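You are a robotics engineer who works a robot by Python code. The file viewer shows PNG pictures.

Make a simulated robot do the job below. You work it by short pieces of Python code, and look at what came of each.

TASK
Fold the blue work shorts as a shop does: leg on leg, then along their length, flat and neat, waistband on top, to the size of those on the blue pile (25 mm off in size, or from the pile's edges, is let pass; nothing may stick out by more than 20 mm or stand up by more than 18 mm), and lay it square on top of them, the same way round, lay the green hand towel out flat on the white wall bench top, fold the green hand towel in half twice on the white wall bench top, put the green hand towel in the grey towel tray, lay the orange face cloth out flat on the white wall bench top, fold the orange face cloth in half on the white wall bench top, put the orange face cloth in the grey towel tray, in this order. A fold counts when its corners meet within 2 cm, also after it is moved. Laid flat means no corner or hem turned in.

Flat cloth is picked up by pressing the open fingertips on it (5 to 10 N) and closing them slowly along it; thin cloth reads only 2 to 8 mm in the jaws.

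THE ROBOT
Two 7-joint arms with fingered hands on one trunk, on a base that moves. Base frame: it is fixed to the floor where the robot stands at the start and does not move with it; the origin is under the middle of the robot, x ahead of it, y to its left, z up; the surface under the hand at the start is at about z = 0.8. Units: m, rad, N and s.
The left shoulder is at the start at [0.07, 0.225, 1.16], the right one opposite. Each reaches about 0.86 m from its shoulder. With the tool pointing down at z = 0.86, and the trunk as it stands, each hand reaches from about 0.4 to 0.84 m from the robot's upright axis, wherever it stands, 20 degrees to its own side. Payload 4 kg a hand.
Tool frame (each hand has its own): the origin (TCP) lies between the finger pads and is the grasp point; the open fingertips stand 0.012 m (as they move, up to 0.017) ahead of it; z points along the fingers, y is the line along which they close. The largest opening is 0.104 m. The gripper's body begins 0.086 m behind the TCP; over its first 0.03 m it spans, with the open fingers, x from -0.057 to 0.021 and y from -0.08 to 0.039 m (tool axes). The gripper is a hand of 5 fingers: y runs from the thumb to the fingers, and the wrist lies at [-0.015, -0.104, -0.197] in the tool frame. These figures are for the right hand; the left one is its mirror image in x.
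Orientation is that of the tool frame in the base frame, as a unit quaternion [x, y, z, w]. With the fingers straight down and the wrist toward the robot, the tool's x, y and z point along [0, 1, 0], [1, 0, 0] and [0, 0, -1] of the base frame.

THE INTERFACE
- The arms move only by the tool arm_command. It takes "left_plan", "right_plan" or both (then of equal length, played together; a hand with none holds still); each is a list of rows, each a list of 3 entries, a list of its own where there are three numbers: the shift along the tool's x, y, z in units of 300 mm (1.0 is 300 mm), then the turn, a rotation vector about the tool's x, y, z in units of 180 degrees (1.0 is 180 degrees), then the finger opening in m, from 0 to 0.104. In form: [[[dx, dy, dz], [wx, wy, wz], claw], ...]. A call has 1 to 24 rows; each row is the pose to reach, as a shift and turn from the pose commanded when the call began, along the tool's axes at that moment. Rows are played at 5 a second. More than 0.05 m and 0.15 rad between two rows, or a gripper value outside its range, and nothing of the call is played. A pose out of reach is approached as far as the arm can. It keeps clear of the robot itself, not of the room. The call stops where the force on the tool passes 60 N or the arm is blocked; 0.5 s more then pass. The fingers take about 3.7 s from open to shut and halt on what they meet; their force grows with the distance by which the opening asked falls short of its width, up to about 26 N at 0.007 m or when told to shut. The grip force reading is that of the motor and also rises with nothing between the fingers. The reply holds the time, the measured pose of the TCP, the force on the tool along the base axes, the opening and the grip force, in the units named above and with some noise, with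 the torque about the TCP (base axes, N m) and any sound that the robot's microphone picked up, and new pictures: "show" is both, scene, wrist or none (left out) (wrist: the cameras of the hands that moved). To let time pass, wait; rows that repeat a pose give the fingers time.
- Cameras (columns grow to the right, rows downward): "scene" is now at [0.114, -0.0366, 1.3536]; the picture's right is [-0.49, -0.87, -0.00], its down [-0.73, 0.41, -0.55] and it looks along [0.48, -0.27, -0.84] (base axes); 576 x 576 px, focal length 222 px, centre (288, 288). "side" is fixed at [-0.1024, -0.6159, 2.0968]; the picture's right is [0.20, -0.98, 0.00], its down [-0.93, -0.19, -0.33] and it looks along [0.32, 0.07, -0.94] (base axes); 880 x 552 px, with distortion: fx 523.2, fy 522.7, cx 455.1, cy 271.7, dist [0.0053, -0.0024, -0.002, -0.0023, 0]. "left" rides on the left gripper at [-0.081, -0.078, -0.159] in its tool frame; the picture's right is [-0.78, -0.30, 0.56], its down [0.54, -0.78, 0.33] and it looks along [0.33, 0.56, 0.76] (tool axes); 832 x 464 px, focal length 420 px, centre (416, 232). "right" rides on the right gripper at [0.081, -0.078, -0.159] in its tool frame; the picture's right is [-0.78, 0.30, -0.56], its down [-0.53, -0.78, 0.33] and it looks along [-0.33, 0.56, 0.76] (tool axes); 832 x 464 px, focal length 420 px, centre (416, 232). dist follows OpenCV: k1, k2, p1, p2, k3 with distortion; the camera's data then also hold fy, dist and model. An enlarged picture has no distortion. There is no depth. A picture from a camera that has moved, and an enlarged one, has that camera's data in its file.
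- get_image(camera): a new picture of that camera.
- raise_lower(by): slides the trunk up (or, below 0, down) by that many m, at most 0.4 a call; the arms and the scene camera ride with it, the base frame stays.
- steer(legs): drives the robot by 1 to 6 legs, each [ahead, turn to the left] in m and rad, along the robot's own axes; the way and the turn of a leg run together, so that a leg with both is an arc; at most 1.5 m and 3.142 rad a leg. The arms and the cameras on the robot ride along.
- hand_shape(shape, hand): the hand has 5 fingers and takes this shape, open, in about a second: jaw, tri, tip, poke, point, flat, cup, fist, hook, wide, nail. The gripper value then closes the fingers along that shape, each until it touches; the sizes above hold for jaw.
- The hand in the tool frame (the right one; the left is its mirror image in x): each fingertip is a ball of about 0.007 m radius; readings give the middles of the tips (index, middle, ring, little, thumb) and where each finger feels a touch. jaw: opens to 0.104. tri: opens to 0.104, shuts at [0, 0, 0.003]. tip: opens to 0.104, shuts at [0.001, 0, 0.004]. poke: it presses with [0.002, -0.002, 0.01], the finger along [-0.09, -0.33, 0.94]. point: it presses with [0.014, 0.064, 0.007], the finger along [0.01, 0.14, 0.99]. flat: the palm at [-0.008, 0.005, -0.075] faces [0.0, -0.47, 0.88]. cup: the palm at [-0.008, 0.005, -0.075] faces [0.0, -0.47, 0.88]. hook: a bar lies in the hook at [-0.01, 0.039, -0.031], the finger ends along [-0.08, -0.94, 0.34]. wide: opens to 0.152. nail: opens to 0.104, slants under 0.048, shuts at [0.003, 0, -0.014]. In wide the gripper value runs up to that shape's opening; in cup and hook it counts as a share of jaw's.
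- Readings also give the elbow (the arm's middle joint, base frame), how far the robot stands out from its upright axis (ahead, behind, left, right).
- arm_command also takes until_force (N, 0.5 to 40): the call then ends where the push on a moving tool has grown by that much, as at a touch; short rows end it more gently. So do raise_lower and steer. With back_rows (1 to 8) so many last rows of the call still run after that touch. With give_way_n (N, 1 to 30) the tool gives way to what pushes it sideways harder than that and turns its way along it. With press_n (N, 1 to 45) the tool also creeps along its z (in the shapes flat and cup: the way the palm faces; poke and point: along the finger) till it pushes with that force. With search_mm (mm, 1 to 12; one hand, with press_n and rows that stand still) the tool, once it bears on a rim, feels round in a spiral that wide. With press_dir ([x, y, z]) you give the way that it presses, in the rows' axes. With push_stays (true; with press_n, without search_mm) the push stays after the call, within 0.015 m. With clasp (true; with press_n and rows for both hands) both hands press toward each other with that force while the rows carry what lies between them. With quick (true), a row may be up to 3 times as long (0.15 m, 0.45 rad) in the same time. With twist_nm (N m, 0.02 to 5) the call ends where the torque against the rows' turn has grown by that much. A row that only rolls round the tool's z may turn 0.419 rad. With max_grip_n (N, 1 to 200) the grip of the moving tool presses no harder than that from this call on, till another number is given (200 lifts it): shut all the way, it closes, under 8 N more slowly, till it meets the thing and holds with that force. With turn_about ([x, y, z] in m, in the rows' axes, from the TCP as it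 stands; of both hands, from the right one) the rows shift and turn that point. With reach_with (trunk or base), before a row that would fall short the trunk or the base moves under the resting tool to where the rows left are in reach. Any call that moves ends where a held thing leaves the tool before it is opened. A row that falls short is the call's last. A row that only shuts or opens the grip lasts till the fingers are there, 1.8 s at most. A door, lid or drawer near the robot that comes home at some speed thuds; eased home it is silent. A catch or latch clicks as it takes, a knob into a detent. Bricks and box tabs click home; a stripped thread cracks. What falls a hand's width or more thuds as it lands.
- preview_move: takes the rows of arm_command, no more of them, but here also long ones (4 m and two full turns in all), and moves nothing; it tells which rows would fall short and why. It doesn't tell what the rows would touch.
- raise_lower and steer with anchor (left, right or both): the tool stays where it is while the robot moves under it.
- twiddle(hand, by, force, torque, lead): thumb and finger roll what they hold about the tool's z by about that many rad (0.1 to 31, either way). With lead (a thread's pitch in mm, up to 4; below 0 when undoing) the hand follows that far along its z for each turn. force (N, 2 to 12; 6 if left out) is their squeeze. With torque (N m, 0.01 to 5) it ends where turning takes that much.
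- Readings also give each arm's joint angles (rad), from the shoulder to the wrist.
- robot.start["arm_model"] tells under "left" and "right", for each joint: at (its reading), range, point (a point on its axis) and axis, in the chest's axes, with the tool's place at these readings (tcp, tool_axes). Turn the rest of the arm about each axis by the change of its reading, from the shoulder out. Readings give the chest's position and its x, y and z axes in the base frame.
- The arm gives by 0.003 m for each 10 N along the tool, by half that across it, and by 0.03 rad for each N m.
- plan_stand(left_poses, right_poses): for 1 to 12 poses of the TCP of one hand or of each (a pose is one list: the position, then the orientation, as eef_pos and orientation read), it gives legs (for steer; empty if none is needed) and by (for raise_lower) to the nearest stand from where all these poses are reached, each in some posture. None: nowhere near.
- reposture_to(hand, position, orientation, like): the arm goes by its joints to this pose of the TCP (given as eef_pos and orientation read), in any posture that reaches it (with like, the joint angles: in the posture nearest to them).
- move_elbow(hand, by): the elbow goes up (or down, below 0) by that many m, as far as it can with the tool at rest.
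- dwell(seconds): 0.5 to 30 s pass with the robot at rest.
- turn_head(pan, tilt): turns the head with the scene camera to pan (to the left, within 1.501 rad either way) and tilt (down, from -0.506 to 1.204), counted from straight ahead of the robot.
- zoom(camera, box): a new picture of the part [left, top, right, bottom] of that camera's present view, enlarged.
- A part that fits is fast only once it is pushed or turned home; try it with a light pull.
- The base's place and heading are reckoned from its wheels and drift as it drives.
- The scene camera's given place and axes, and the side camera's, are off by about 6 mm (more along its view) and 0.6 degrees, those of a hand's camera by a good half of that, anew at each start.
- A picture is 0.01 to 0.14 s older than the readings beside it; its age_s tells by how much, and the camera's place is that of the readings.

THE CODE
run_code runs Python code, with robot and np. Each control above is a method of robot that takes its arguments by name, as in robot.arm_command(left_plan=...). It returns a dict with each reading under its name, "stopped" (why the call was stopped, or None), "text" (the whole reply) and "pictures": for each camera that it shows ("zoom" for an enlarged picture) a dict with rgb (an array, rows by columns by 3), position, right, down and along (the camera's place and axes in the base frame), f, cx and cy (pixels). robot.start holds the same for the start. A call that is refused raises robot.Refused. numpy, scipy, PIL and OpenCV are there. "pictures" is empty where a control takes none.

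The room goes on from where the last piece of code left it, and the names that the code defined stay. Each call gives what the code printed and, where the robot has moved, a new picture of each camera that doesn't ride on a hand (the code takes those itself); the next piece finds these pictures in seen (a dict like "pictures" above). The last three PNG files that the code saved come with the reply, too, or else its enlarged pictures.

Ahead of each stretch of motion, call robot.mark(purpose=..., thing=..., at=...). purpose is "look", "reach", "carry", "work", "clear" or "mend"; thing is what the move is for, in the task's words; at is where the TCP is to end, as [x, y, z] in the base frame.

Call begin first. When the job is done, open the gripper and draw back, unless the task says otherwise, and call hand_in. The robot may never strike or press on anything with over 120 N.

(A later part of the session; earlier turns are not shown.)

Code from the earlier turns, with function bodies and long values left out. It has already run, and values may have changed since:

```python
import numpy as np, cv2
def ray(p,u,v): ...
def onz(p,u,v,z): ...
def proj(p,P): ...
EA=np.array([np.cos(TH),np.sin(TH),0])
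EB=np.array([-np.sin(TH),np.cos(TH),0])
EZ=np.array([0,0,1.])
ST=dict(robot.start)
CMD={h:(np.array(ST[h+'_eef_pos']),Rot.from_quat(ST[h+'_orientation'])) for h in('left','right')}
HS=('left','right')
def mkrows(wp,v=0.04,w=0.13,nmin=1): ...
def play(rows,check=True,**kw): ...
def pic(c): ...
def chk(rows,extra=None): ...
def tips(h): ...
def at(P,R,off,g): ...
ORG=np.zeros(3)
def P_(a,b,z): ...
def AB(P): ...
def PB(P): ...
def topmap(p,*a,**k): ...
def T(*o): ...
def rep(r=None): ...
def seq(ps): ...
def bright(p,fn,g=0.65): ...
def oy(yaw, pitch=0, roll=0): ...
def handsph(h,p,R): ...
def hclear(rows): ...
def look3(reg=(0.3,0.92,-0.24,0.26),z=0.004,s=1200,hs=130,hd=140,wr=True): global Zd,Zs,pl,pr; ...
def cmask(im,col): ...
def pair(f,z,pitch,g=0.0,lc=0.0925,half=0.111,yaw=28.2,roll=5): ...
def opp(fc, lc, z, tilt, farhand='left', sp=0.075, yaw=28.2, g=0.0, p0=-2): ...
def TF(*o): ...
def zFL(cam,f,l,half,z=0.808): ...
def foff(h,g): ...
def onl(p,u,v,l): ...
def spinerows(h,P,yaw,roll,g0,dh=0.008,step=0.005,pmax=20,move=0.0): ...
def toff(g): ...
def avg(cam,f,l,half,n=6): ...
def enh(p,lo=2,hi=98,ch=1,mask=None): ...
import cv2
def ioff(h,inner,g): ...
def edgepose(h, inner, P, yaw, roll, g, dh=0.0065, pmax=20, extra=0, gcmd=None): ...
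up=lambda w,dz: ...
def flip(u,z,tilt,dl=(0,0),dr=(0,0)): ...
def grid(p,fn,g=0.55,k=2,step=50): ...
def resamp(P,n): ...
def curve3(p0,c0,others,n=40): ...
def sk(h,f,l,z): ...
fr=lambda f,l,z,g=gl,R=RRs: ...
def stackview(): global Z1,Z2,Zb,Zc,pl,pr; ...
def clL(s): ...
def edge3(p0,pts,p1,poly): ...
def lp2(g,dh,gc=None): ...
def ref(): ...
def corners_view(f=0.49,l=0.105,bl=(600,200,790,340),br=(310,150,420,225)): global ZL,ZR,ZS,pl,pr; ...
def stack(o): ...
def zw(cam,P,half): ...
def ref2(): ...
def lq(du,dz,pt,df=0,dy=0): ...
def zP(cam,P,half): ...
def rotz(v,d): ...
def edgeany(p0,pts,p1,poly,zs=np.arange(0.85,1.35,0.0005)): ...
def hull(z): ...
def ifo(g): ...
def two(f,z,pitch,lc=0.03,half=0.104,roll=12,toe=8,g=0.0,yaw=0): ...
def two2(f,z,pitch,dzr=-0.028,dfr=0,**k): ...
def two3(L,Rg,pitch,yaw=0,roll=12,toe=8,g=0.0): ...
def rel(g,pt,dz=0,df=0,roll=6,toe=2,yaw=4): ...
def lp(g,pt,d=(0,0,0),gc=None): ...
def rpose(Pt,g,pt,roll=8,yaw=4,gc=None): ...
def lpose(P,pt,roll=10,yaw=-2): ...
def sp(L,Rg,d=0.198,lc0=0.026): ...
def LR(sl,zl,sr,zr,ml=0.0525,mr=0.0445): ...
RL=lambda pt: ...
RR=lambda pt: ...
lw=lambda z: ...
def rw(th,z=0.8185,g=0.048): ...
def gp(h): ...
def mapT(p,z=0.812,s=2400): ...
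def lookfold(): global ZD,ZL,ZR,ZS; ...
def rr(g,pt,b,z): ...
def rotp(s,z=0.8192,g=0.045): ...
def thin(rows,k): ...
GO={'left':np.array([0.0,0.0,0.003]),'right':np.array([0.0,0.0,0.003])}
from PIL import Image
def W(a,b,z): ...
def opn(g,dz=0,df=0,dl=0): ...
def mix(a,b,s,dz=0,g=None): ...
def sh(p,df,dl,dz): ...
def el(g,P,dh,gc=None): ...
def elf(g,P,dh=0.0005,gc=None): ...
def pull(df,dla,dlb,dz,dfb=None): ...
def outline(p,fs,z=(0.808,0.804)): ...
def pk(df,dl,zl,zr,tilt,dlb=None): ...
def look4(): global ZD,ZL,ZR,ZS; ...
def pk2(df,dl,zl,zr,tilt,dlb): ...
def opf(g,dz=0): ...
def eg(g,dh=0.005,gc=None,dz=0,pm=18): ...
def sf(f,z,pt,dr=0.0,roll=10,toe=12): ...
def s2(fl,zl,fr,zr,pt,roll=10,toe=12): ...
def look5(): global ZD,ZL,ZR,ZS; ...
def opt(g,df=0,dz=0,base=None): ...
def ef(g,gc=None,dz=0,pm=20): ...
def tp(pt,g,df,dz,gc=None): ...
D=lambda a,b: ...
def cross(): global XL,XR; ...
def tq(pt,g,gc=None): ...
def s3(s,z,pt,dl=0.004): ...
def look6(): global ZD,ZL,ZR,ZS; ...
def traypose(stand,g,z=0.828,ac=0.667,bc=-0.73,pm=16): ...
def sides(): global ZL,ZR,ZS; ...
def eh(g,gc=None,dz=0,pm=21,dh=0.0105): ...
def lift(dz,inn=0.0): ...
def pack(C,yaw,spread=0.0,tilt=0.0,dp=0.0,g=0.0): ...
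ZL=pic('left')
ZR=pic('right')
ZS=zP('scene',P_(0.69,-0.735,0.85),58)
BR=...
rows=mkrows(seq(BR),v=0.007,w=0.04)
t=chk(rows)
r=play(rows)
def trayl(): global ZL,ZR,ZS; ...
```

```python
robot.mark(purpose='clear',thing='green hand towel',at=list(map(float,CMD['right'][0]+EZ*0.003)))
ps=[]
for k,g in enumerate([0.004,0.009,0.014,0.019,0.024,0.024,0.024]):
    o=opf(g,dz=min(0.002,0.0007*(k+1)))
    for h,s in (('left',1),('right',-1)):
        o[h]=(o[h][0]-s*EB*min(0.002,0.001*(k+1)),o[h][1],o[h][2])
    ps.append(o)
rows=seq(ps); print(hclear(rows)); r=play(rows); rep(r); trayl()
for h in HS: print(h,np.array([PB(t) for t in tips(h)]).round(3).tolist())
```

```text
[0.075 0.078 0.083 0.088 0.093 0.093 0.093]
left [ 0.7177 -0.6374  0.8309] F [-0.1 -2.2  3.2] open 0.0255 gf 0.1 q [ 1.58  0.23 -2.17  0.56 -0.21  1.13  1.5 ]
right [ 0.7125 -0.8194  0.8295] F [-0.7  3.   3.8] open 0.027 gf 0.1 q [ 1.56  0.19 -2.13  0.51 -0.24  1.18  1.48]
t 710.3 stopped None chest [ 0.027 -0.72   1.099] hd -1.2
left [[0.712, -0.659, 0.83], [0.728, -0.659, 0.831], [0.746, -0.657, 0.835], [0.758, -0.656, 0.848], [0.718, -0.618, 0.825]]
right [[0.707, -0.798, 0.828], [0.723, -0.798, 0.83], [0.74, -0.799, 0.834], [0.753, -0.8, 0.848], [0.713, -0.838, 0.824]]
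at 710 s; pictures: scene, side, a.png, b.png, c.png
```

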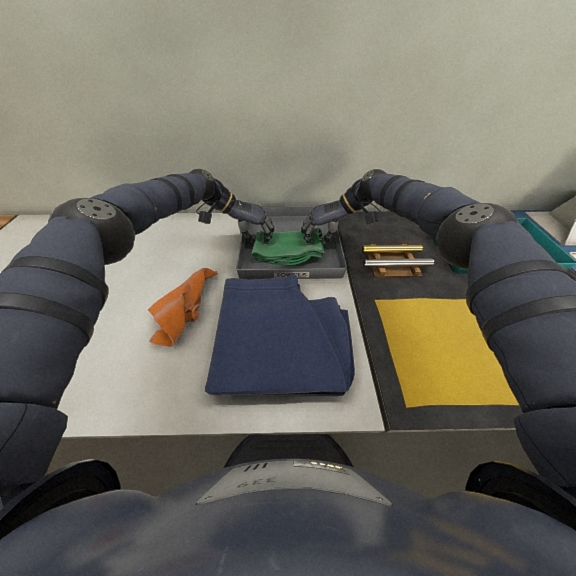

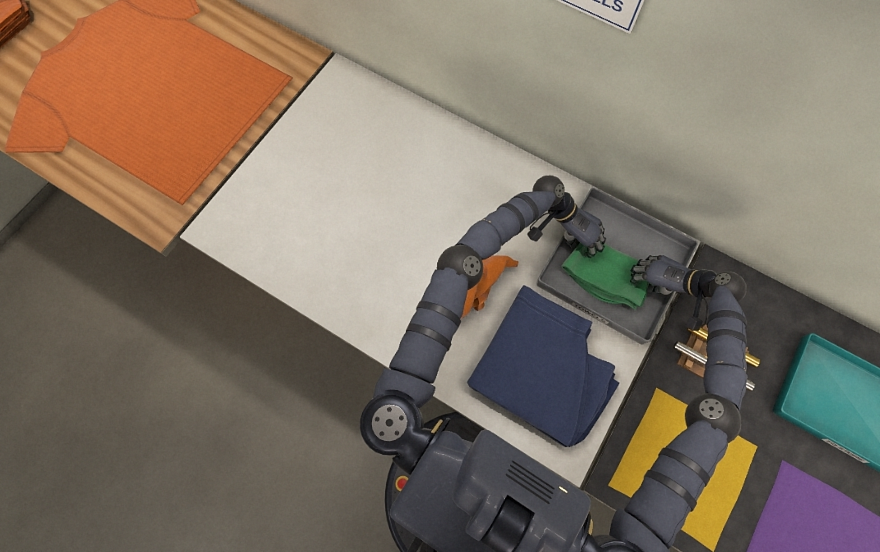

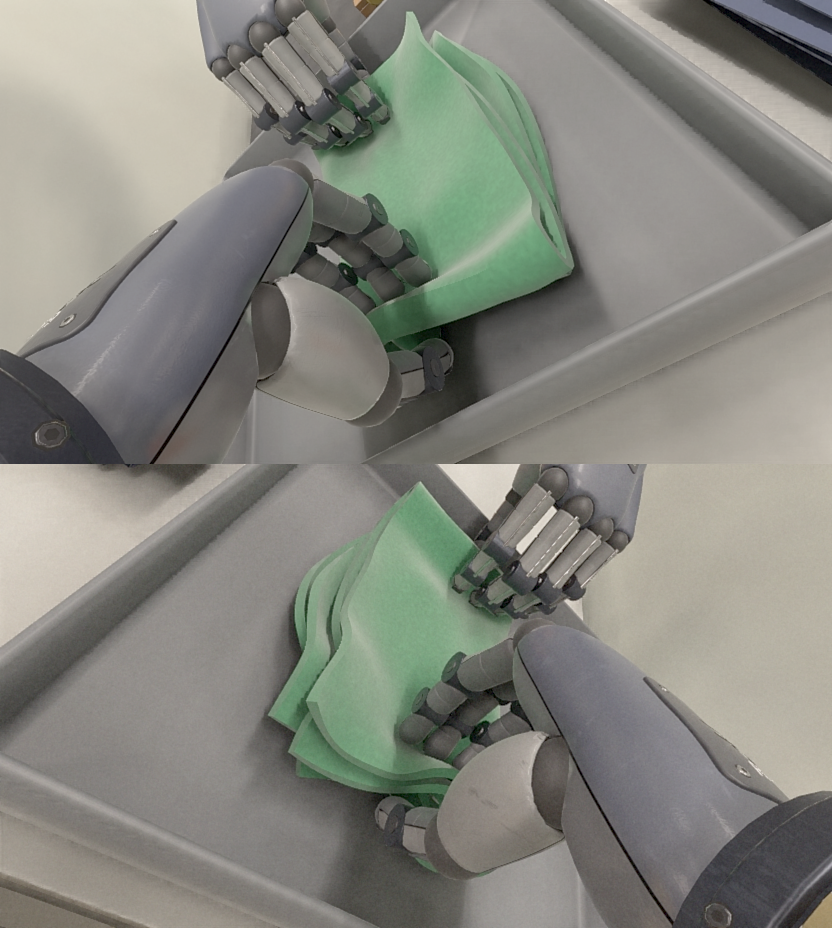

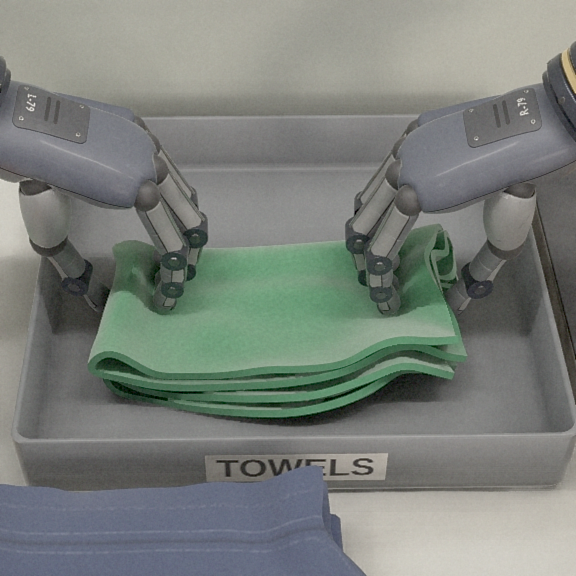

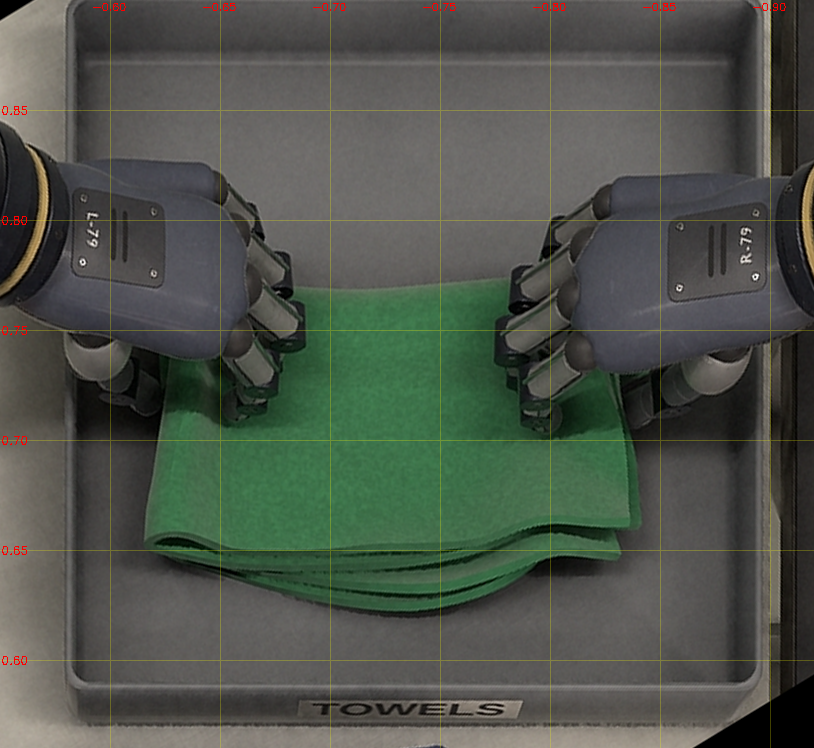

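```python
robot.mark(purpose='clear',thing='green hand towel',at=list(map(float,CMD['right'][0]+EZ*0.07)))
B0={h:(CMD[h][0].copy(),CMD[h][1]) for h in HS}
def sh(h,db,dz,g,da=0): return (B0[h][0]+EB*db+EZ*dz+EA*da,B0[h][1],g)
wp={'left':[sh('left',0.002,0.006,0.024),sh('left',0.010,0.02,0.024),sh('left',0.02,0.04,0.024,-0.005),sh('left',0.03,0.075,0.024,-0.02)],
    'right':[sh('right',-0.006,0.006,0.028),sh('right',-0.016,0.02,0.03),sh('right',-0.025,0.04,0.03,-0.005),sh('right',-0.03,0.075,0.03,-0.02)]}
rows=mkrows(wp,v=0.011); print(len(rows['left']),chk(rows)); r=play(rows); rep(r); trayl()
```

```text
9 every row is in reach
left [ 0.6976 -0.6074  0.9039] F [ 1.2 -0.4 -1.2] open 0.0232 gf 0.0 q [ 1.78  0.4  -2.18  0.85 -0.25  1.11  1.59]
right [ 0.6922 -0.8496  0.9034] F [ 0.3 -0.3 -0.1] open 0.0304 gf 0.0 q [ 1.76  0.37 -2.14  0.82 -0.28  1.14  1.58]
t 712.5 stopped None chest [ 0.027 -0.72   1.099] hd -1.2
at 713 s; pictures: scene, side, a.png, b.png, c.png
```

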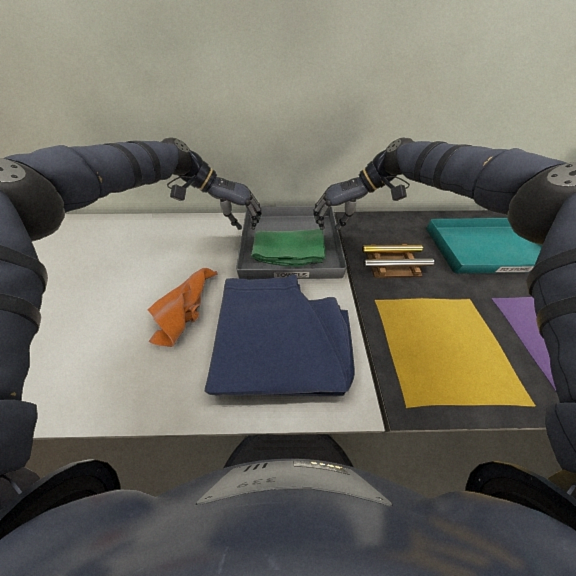

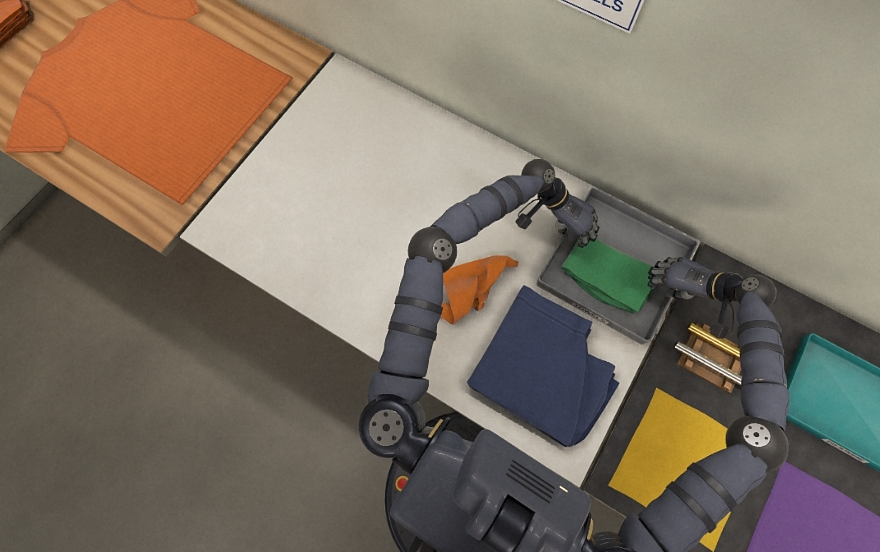

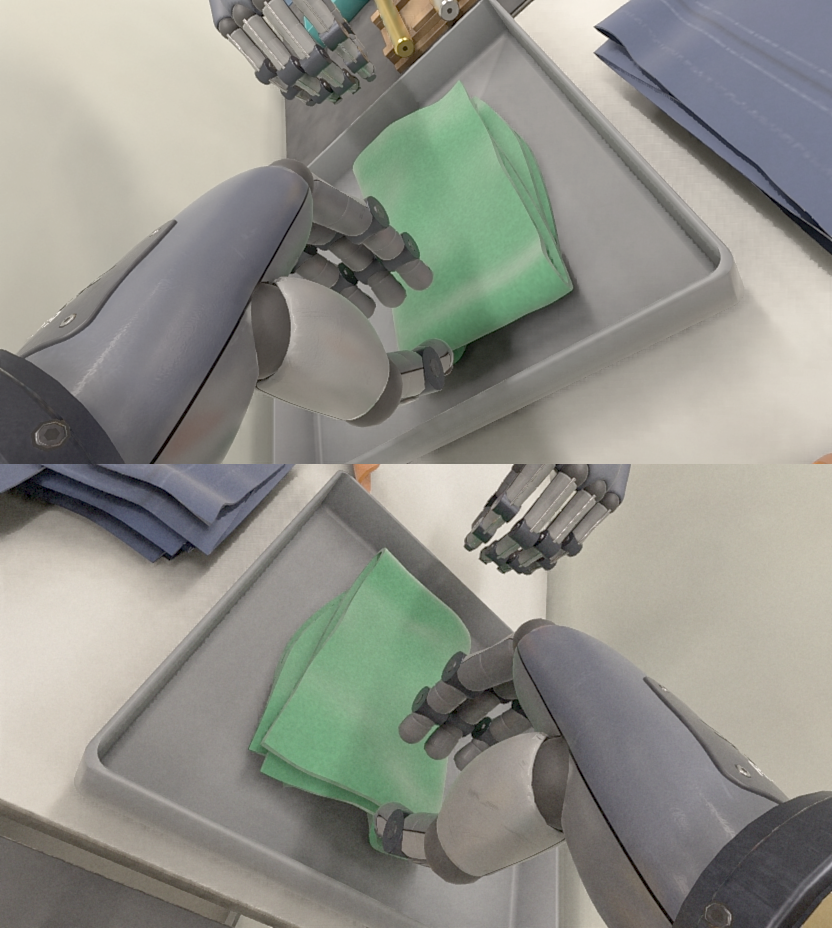

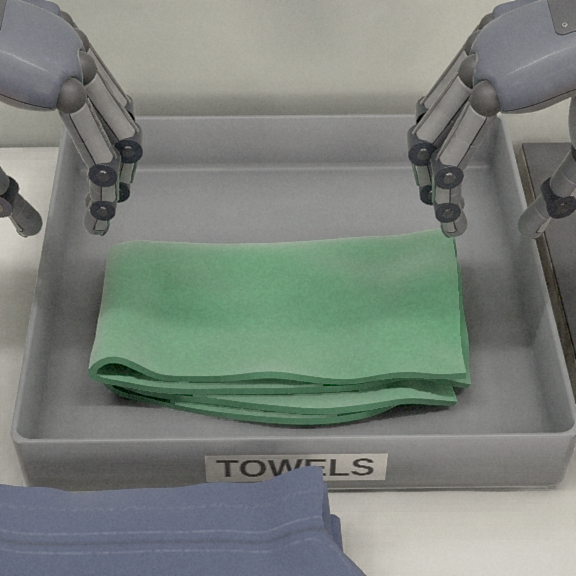

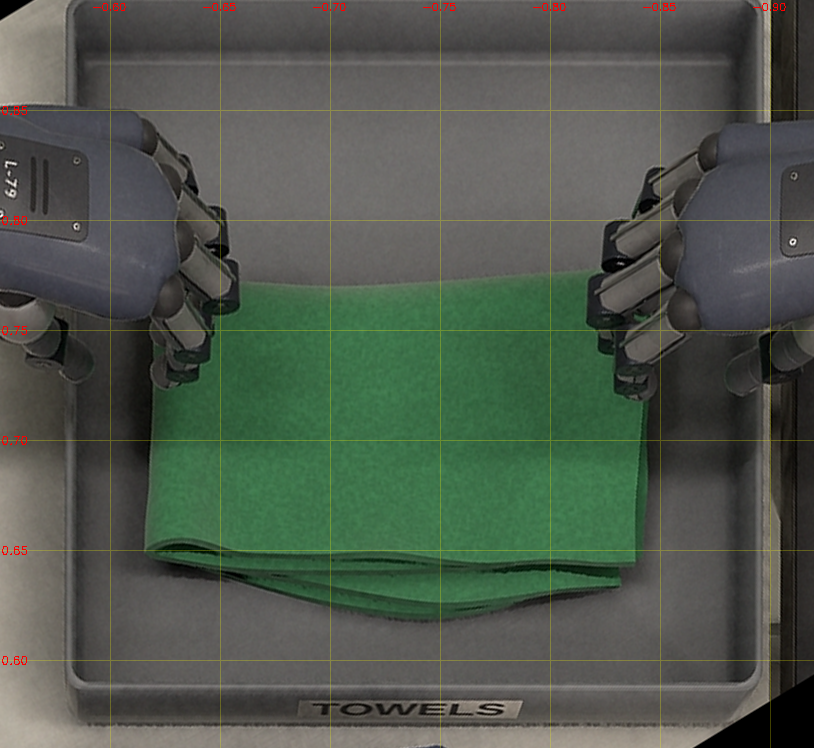

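```python
Pc=P_(0.645,-0.825,0.815)
ZR=zw('right',Pc,50); bright(ZR,'/tmp/a.png',0.5)
ZS=zP('scene',Pc,48); bright({'rgb':cv2.resize(ZS['rgb'][188:388,138:438],None,fx=3,fy=3,interpolation=cv2.INTER_CUBIC)},'/tmp/b.png',0.45)
ZL=zw('left',Pc,50); bright(ZL,'/tmp/c.png',0.5)
print(ZR['rgb'].shape,ZS['rgb'].shape)
```

```text
(464, 832, 3) (576, 576, 3)
at 713 s; pictures: a.png, b.png, c.png
```

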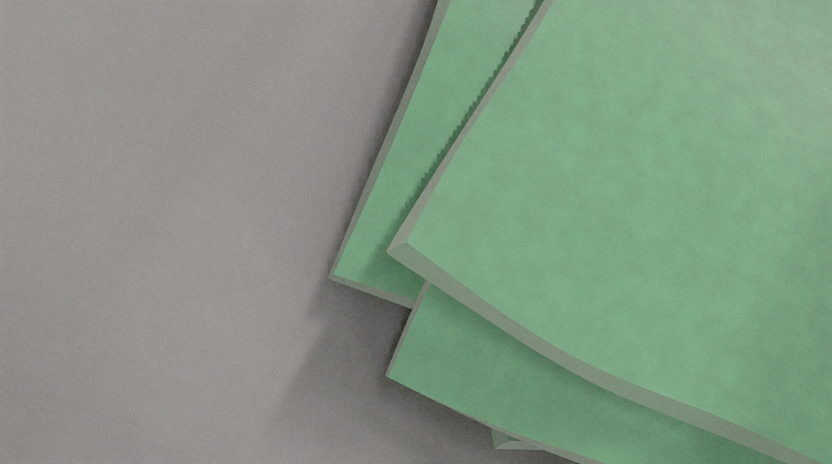

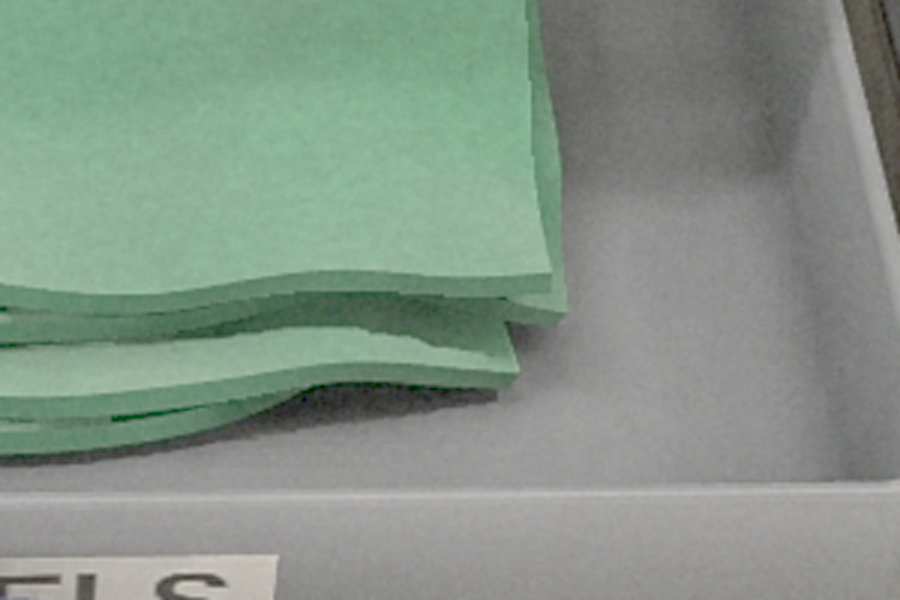

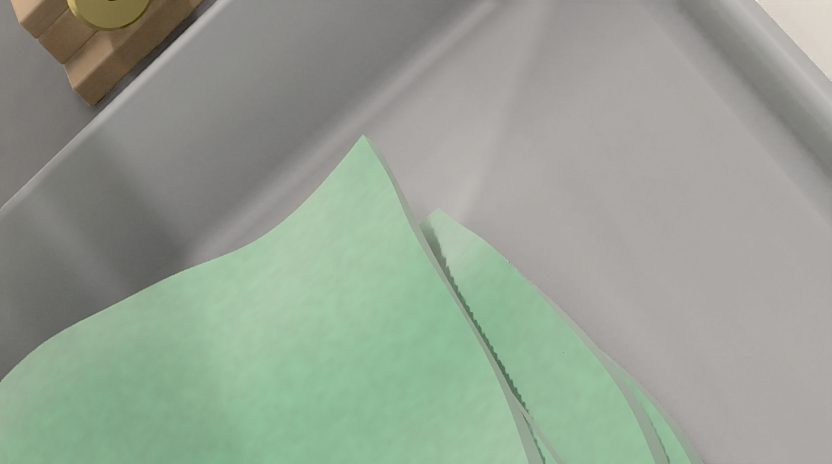

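```python
def stackB(o):
    R={}
    for nm,(s,l,r_) in o.items():
        obs=[(p,*x) for p,x in ((ZS,s),(ZL,l),(ZR,r_)) if x is not None]
        print(nm,end=' '); R[nm]=T(*obs)
    return R
Rk=stackB({'Bo':((138+550/3,188+283/3),(366,140),(397,245)),'Bi':((138+566/3,188+318/3),None,(388,375)),'Ai':((138+517/3,188+379/3),(441,212),(332,276))})
for z in (0.806,0.809,0.812): print(PB(onz(ZR,495,446,z)).round(4))
Z2=zw('right',P_(0.685,-0.83,0.815),60); bright(Z2,'/tmp/a.png',0.45)
print(PB(ZR['position']))
```

```text
Bo [ 0.6407 -0.8367  0.8292] [0.0023 0.0018 0.0011]
Bi [ 0.6503 -0.8425  0.81  ] [0.0017 0.0017]
Ai [ 0.6393 -0.8336  0.8078] [0.0022 0.0014 0.0013]
[ 0.6687 -0.8404  0.806 ]
[ 0.6678 -0.8418  0.809 ]
[ 0.667  -0.8432  0.812 ]
[ 0.6009177  -0.94837097  1.04283109]
at 713 s; pictures: a.png
```

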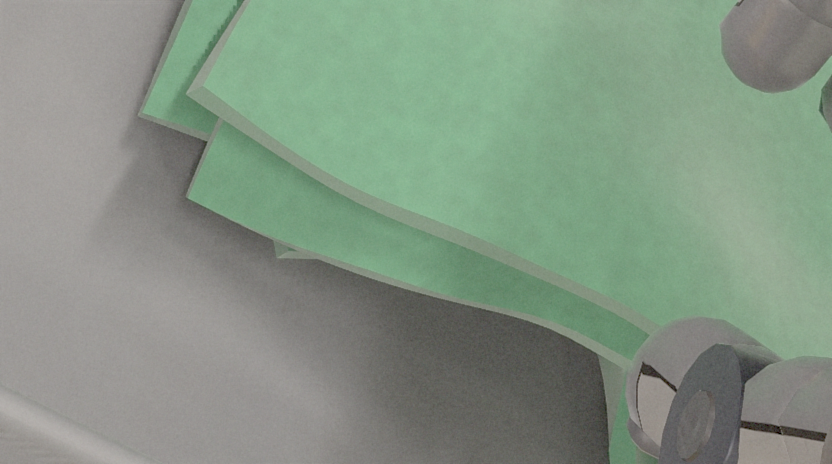

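```python
ZR=zw('right',P_(0.70,-0.835,0.815),90); bright(ZR,'/tmp/a.png',0.45)
ZS=zP('scene',P_(0.70,-0.835,0.815),48); bright({'rgb':cv2.resize(ZS['rgb'][138:438,138:438],None,fx=3,fy=3,interpolation=cv2.INTER_CUBIC)},'/tmp/b.png',0.45)
ZD=zP('side',P_(0.70,-0.82,0.815),46); bright(ZD,'/tmp/c.png',0.5); print(PB(ZD['position']),PB(ZS['position']))
```

```text
[ 0.11228426 -0.61551728  2.10191569] [ 0.15725151 -0.71923785  1.29781024]
at 713 s; pictures: a.png, b.png, c.png
```

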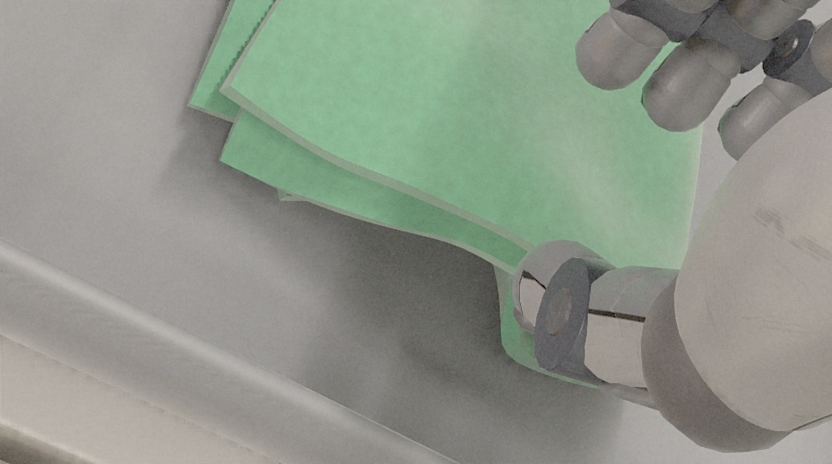

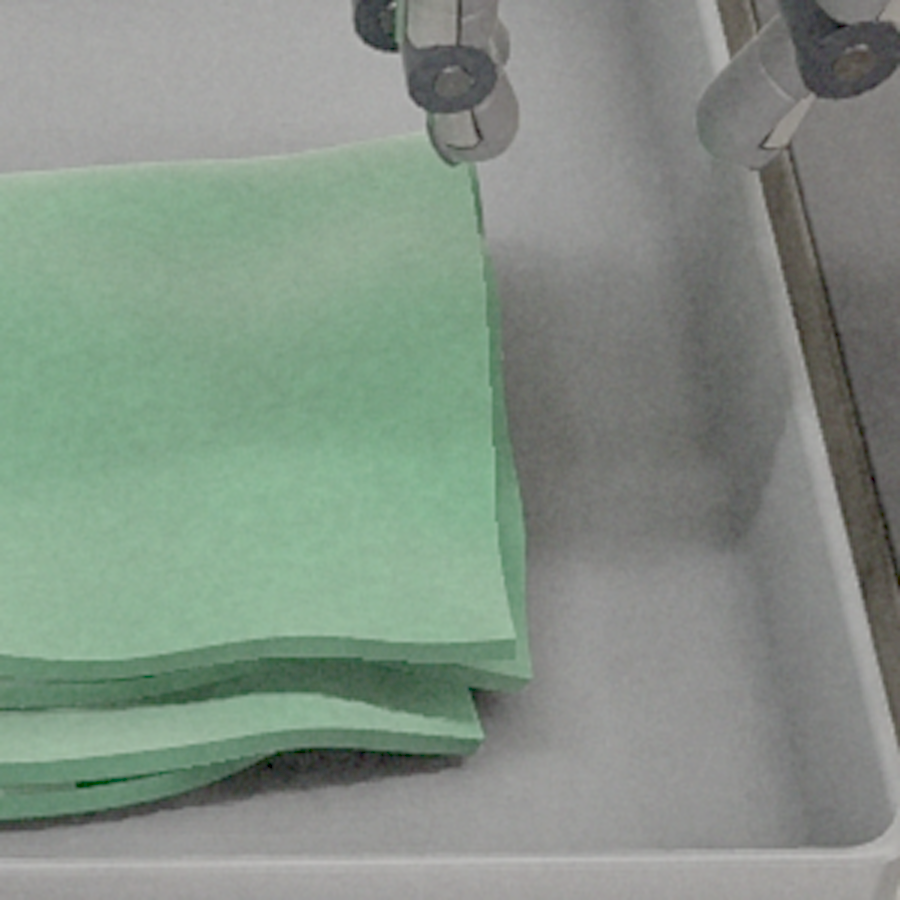

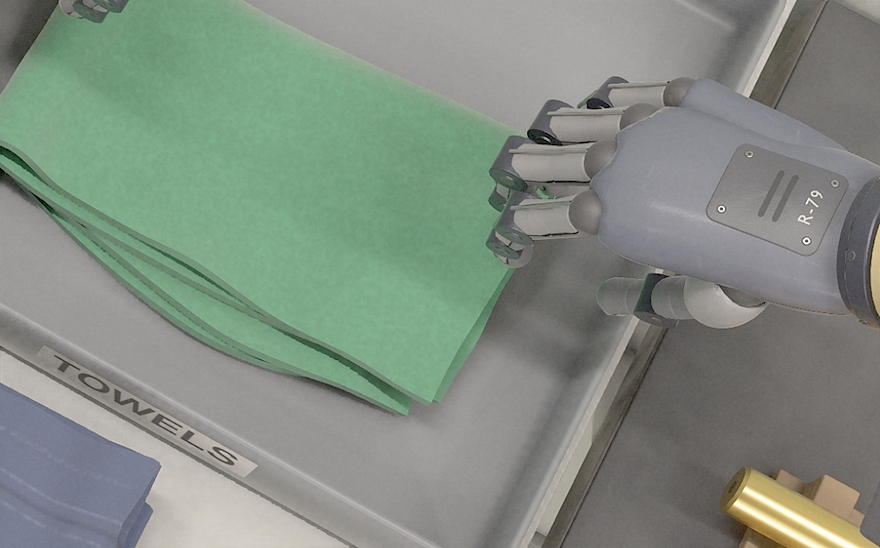

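```python
def edgeB(p0,pts,p1,poly):
    O=resamp(poly,400); out=[]
    for u,v in pts:
        o,d=ray(p0,u,v); t=np.arange(0.1,1.6,0.0003); X=o+d*t[:,None]; e=np.linalg.norm(proj(p1,X)[:,None]-O[None],axis=-1).min(1); i=e.argmin(); print(PB(X[i]).round(4),e[i].round(1),end=' | '); out.append(PB(X[i]))
    print(); return np.array(out)
SS=lambda L:[(138+x/3,138+y/3) for x,y in L]
biR=[(222,161),(280,188),(340,212),(410,232),(460,246),(510,272)]; boR=[(222,92),(300,140),(380,178),(450,208),(525,243)]
edgeB(ZR,biR,ZD,[(441,401),(460,365),(480,333),(497,300),(512,268),(530,232)])
edgeB(ZR,biR,ZS,SS([(531,683),(525,600),(524,520),(512,440),(500,330),(487,260),(478,180)]))
edgeB(ZR,boR,ZS,SS([(514,648),(502,570),(496,500),(491,380),(485,270),(474,180)]))
for q in [(283,199),(503,345),(520,365),(600,388)]: print(q,PB(onz(ZR,*q,0.807)).round(4))
print('thumb',PB(tips('right')[4]).round(4),proj(ZR,tips('right')[4]),proj(ZS,tips('right')[4])*3-414,proj(ZD,tips('right')[4]))
```

```text
[ 0.6509 -0.8433  0.8148] 0.0 | [ 0.6646 -0.8432  0.8169] 0.2 | [ 0.678  -0.8434  0.8217] 0.3 | [ 0.6925 -0.8427  0.8288] 0.1 | [ 0.7034 -0.8417  0.8332] 0.2 | [ 0.7175 -0.8413  0.8337] 0.1 | 
[ 0.6511 -0.8429  0.814 ] 0.2 | [ 0.6644 -0.8434  0.8175] 0.1 | [ 0.6774 -0.8441  0.8233] 0.2 | [ 0.6924 -0.8428  0.829 ] 0.2 | [ 0.7028 -0.8423  0.8344] 0.1 | [ 0.7164 -0.8423  0.8356] 0.2 | 
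[ 0.6409 -0.8367  0.8292] 0.2 | [ 0.6604 -0.8372  0.8294] 0.0 | [ 0.679  -0.8378  0.8341] 0.2 | [ 0.6948 -0.8384  0.8396] 0.1 | [ 0.7129 -0.8389  0.8445] 0.2 | 
(283, 199) [ 0.6691 -0.8405  0.807 ]
(503, 345) [ 0.7367 -0.8457  0.807 ]
(520, 365) [ 0.7431 -0.8481  0.807 ]
(600, 388) [ 0.7689 -0.8432  0.807 ]
thumb [ 0.6928 -0.872   0.8976] [564.31706283 290.70160496] [744.23643884  98.72565717] [619.01693756 295.82241669]
at 713 s; pictures: none, as the robot has not moved
```

```python
R0=CMD['right'][1]; yv=AB(R0.apply([0,1,0])); xv=AB(R0.apply([1,0,0])); print(np.degrees(np.arctan2(yv[1],yv[0])),np.degrees(np.arcsin(yv[2])),np.degrees(np.arcsin(xv[2])))
def thp(P,pitch,g=0.09,yaw=84,roll=0): return at(P_(*P),oy(yaw,pitch,roll),toff(g),g)
w1=thp((0.705,-0.866,0.878),17); w2=thp((0.708,-0.858,0.852),19)
rows=mkrows({'right':[w1,w2]},v=0.012,nmin=11); print(len(rows['right']),chk(rows))
robot.mark(purpose='mend',thing='bottom corner of the green hand towel',at=list(map(float,w2[0])))
r=play(rows); rep(r)
def thl():
    global ZR,ZS
    t=tips('right'); print('tips',np.array([PB(x) for x in t]).round(4).tolist(), ST.get('right_touch'))
    ZR=zw('right',P_(0.685,-0.835,0.815),110); bright(ZR,'/tmp/a.png',0.45)
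    ZS=zP('scene',P_(0.68,-0.83,0.83),48); bright({'rgb':cv2.resize(ZS['rgb'][108:438,128:458],None,fx=2.5,fy=2.5,interpolation=cv2.INTER_CUBIC)},'/tmp/b.png',0.45)
thl(); print(list(r.keys()))
```

```text
90.49157499503141 7.98498093349027 -3.500000000000003
11 every row is in reach
left [ 0.6981 -0.6075  0.9036] F [ 0.6  0.6 -0.3] open 0.0232 gf 0.0 q [ 1.78  0.4  -2.18  0.85 -0.25  1.11  1.59]
right [ 0.7138 -0.8097  0.8711] F [-0.7  0.8  1.8] open 0.0908 gf 0.0 q [ 1.58  0.28 -2.03  0.59 -0.17  1.15  1.56]
t 715.1 stopped None chest [ 0.028 -0.72   1.099] hd -1.2
tips [[0.7125, -0.7588, 0.8831], [0.7295, -0.7608, 0.8838], [0.7462, -0.7631, 0.8872], [0.7598, -0.7709, 0.9026], [0.7096, -0.8588, 0.8516]] [None, None, None, None, [0.0039, -0.0366, 0.0117]]
['stopped', 'text', 'time_s', 'left_eef_pos', 'left_orientation', 'left_force', 'left_torque', 'left_opening', 'left_gripper_force', 'left_shape', 'left_fingertips', 'left_joint angles', 'left_elbow', 'right_eef_pos', 'right_orientation', 'right_force', 'right_torque', 'right_opening', 'right_gripper_force', 'right_shape', 'right_fingertips', 'right_joint angles', 'right_elbow', "right joints allow a turn about the tool's z of", 'trunk travel left (down, up)', 'robot x, y, heading', 'stands out', 'chest position', 'chest axes', 'head pan, tilt', 'pictures']
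at 715 s; pictures: scene, side, a.png, b.png
```

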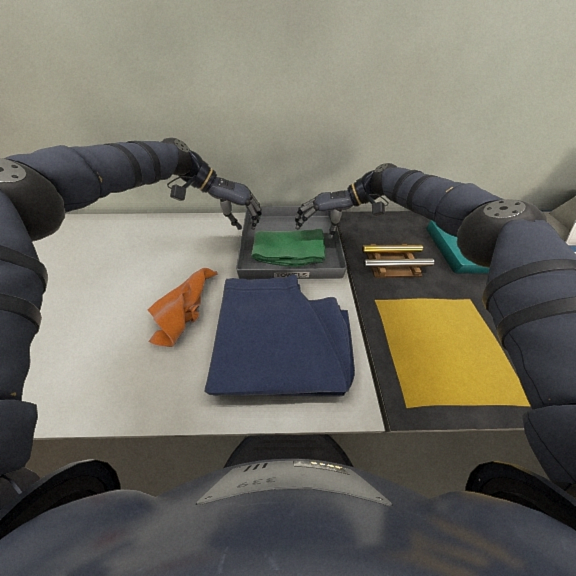

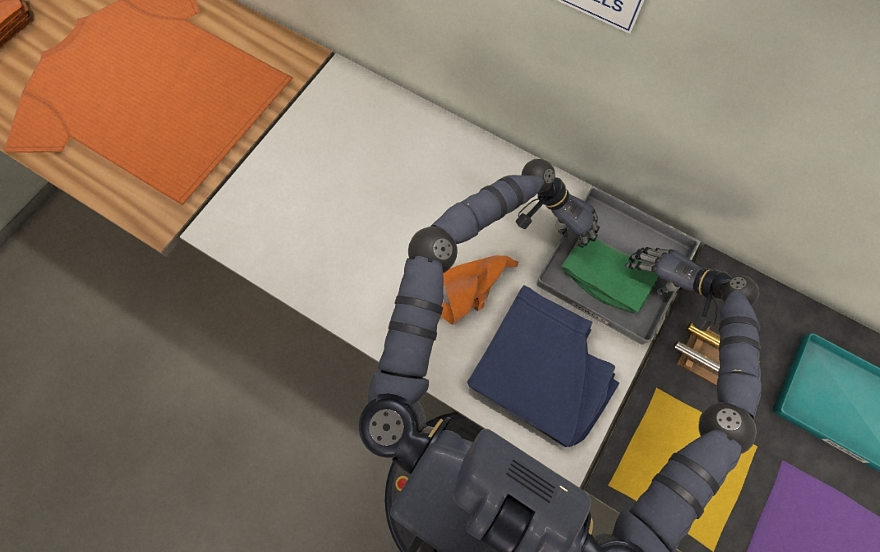

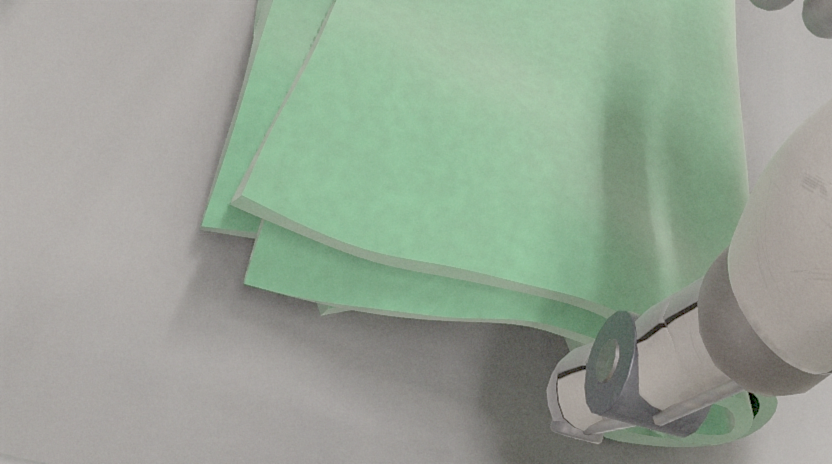

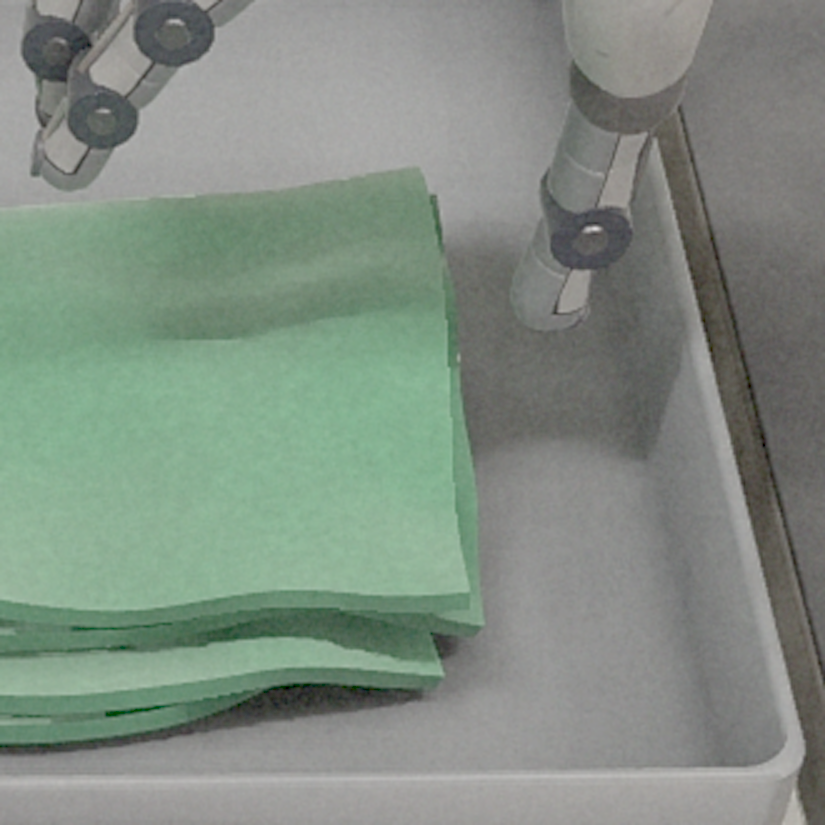

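```python
S2=lambda x,y:(128+x/2.5,108+y/2.5)
tt=tips('right')[4]; print((proj(ZS,tt)-[128,108])*2.5,proj(ZR,tt))
def ona(p,u,v,a):
    o,d=ray(p,u,v); return PB(o+d*((a-PB(o)[0])/AB(d)[0]))
for nm,q in dict(tip=(550,295),tipout=(590,315),IP=(590,238),IPout=(632,225),MCP=(628,95),MCPout=(686,85),metout=(712,10)).items(): print(nm,ona(ZS,*S2(*q),0.708).round(4))
for q in [(655,150),(700,370),(745,550),(782,715)]: print('rim',PB(onz(ZS,*S2(*q),0.855)).round(4))
for q in [(655,470),(720,755)]: print('foot',PB(onz(ZS,*S2(*q),0.804)).round(4))
for z in (0.805,0.807,0.809):print('Ao',PB(onz(ZR,323,314,z)).round(4),PB(onz(ZR,350,309,z)).round(4),PB(onz(ZR,318,303,z)).round(4))
T((ZR,203,229),(ZS,*S2(441,681)));T((ZR,245,284),(ZS,*S2(483,628)));T((ZR,236,201),(ZS,*S2(468,601)))
print(PB(onz(ZR,255,237,0.808)).round(4))
```

```text
[546.97578731 276.95056068] [595.83251043 394.38325223]
tip [ 0.708  -0.8597  0.8483]
tipout [ 0.708  -0.869   0.8428]
IP [ 0.708  -0.8658  0.8628]
IPout [ 0.708  -0.8739  0.866 ]
MCP [ 0.708  -0.8678  0.8975]
MCPout [ 0.708  -0.8789  0.8997]
metout [ 0.708  -0.8808  0.9167]
rim [ 0.7471 -0.8865  0.855 ]
rim [ 0.6759 -0.8846  0.855 ]
rim [ 0.6238 -0.8848  0.855 ]
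rim [ 0.5803 -0.8842  0.855 ]
foot [ 0.7029 -0.8886  0.804 ]
foot [ 0.6181 -0.8887  0.804 ]
Ao [ 0.6693 -0.8394  0.805 ] [ 0.6745 -0.8366  0.805 ] [ 0.6676 -0.8376  0.805 ]
Ao [ 0.6688 -0.8403  0.807 ] [ 0.6739 -0.8376  0.807 ] [ 0.6671 -0.8385  0.807 ]
Ao [ 0.6683 -0.8412  0.809 ] [ 0.6733 -0.8385  0.809 ] [ 0.6666 -0.8394  0.809 ]
[ 0.6393 -0.833   0.8065] [0.0018 0.0018]
[ 0.6503 -0.8425  0.8105] [0.0017 0.0017]
[ 0.6402 -0.8361  0.828 ] [0.0015 0.0015]
[ 0.6501 -0.8301  0.808 ]
at 715 s; pictures: none, as the robot has not moved
```

```python
wp=[thp((0.695,-0.856,0.828),21),thp((0.684,-0.853,0.816),24),thp((0.682,-0.846,0.8155),27),thp((0.679,-0.841,0.8205),30),thp((0.673,-0.8365,0.8215),32)]
rows=mkrows({'right':wp},v=0.006); print(len(rows['right']),chk(rows))
robot.mark(purpose='mend',thing='bottom corner of the green hand towel',at=list(map(float,wp[-1][0])))
r=play(rows); rep(r); thl()
```

```text
11 every row is in reach
left [ 0.6979 -0.6075  0.9036] F [ 0.9  0.5 -0.5] open 0.0232 gf 0.0 q [ 1.78  0.4  -2.18  0.85 -0.25  1.11  1.59]
right [ 0.6784 -0.7936  0.8516] F [ 0.7 -0.9  0.5] open 0.0908 gf 0.1 q [ 1.48  0.45 -1.92  0.87 -0.04  1.    1.38]
t 717.7 stopped None chest [ 0.028 -0.72   1.099] hd -1.2
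tips [[0.6768, -0.7468, 0.8749], [0.6938, -0.7489, 0.8755], [0.7103, -0.7521, 0.8788], [0.7236, -0.7632, 0.8924], [0.6748, -0.8369, 0.8213]] [None, None, None, None, [0.0039, -0.0366, 0.0117]]
at 718 s; pictures: scene, side, a.png, b.png
```

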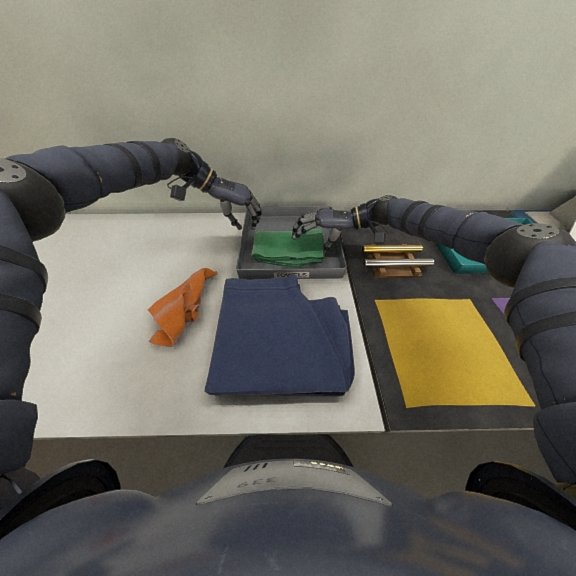

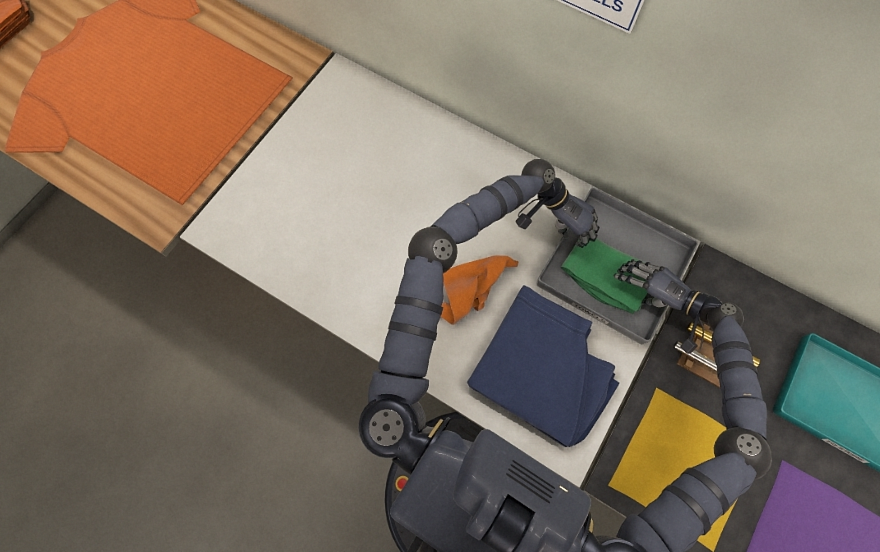

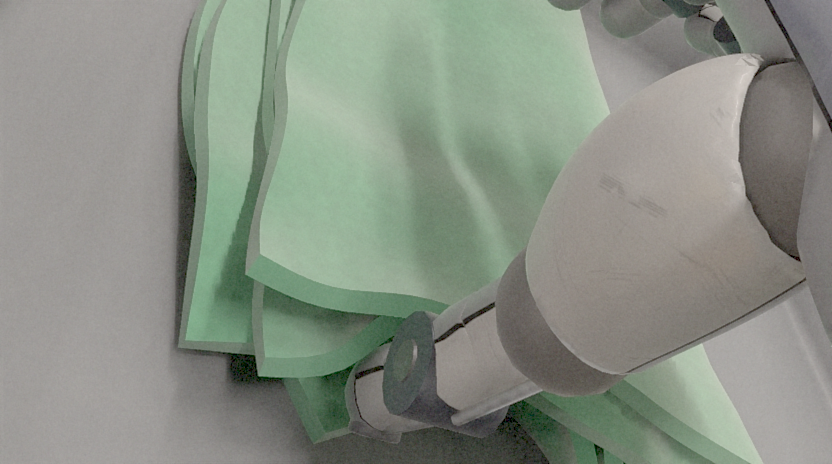

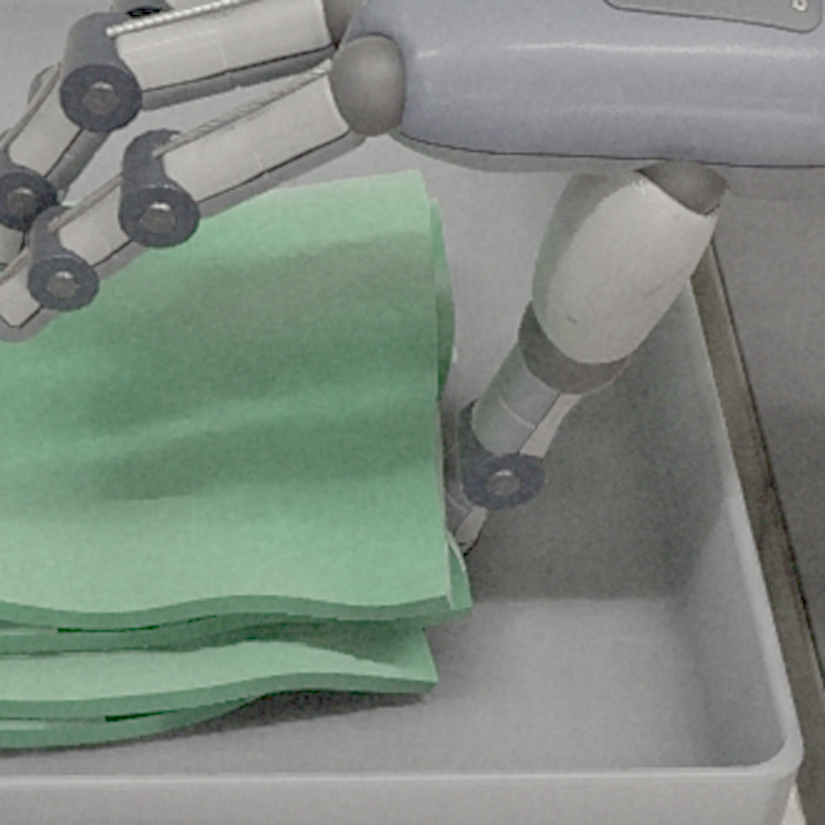

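```python
ZR=zw('right',P_(0.665,-0.835,0.812),70); im=np.clip((ZR['rgb']/255.)**0.4*255,0,255).astype(np.uint8).copy()
tt=tips('right')[4]
for P,c in ((tt,(255,0,0)),(np.r_[tt[:2],0.808],(255,255,0)),(P_(0.6688,-0.8403,0.807),(0,0,255))):
    u,v=proj(ZR,P); cv2.circle(im,(int(u),int(v)),3,c,-1); print(u,v)
Image.fromarray(im).save('/tmp/a.png'); print(PB(ZR['position']))
```

```text
533.4282291547985 354.26981613143016
468.22939584442565 411.3130084157301
420.32751004538727 430.412548783621
[ 0.58135278 -0.93350763  0.94403409]
at 718 s; pictures: a.png
```

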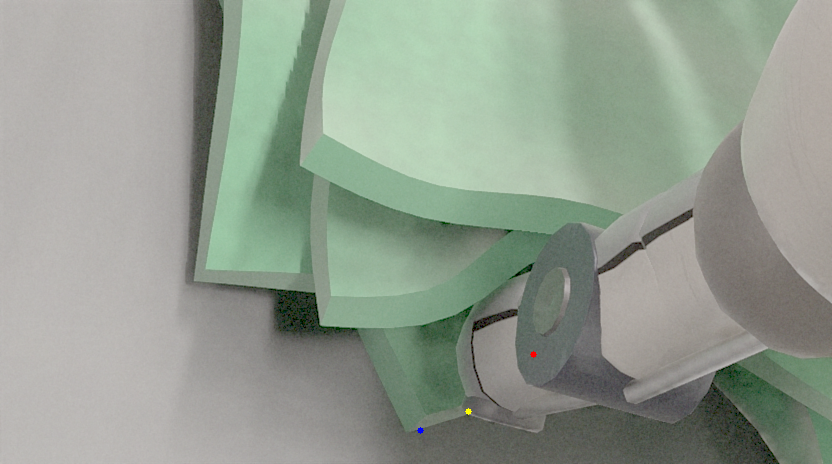

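```python
wp=[thp((0.670,-0.8345,0.8205),32),thp((0.670,-0.8345,0.8135),32)]
rows=mkrows({'right':wp},v=0.003)
robot.mark(purpose='mend',thing='bottom corner of the green hand towel',at=list(map(float,wp[-1][0])))
r=play(rows); rep(r)
def thl():
    global ZR,ZS
    t=tips('right'); print('thumb',PB(t[4]).round(4), r.get('right_touch'))
    ZR=zw('right',P_(0.66,-0.835,0.812),80); bright(ZR,'/tmp/a.png',0.42)
    ZS=zP('scene',P_(0.68,-0.83,0.83),48); bright({'rgb':cv2.resize(ZS['rgb'][108:438,128:458],None,fx=2.5,fy=2.5,interpolation=cv2.INTER_CUBIC)},'/tmp/b.png',0.45)
thl()
```

```text
left [ 0.6975 -0.6076  0.9041] F [ 1.2  0.8 -0.2] open 0.0232 gf 0.1 q [ 1.78  0.4  -2.18  0.85 -0.25  1.11  1.59]
right [ 0.675  -0.7921  0.8452] F [-0.2 -0.5  6.2] open 0.0908 gf 0.2 q [ 1.47  0.45 -1.92  0.89 -0.04  0.99  1.38]
t 718.7 stopped None chest [ 0.027 -0.72   1.099] hd -1.2
thumb [ 0.6714 -0.8355  0.815 ] None
at 719 s; pictures: scene, side, a.png, b.png
```

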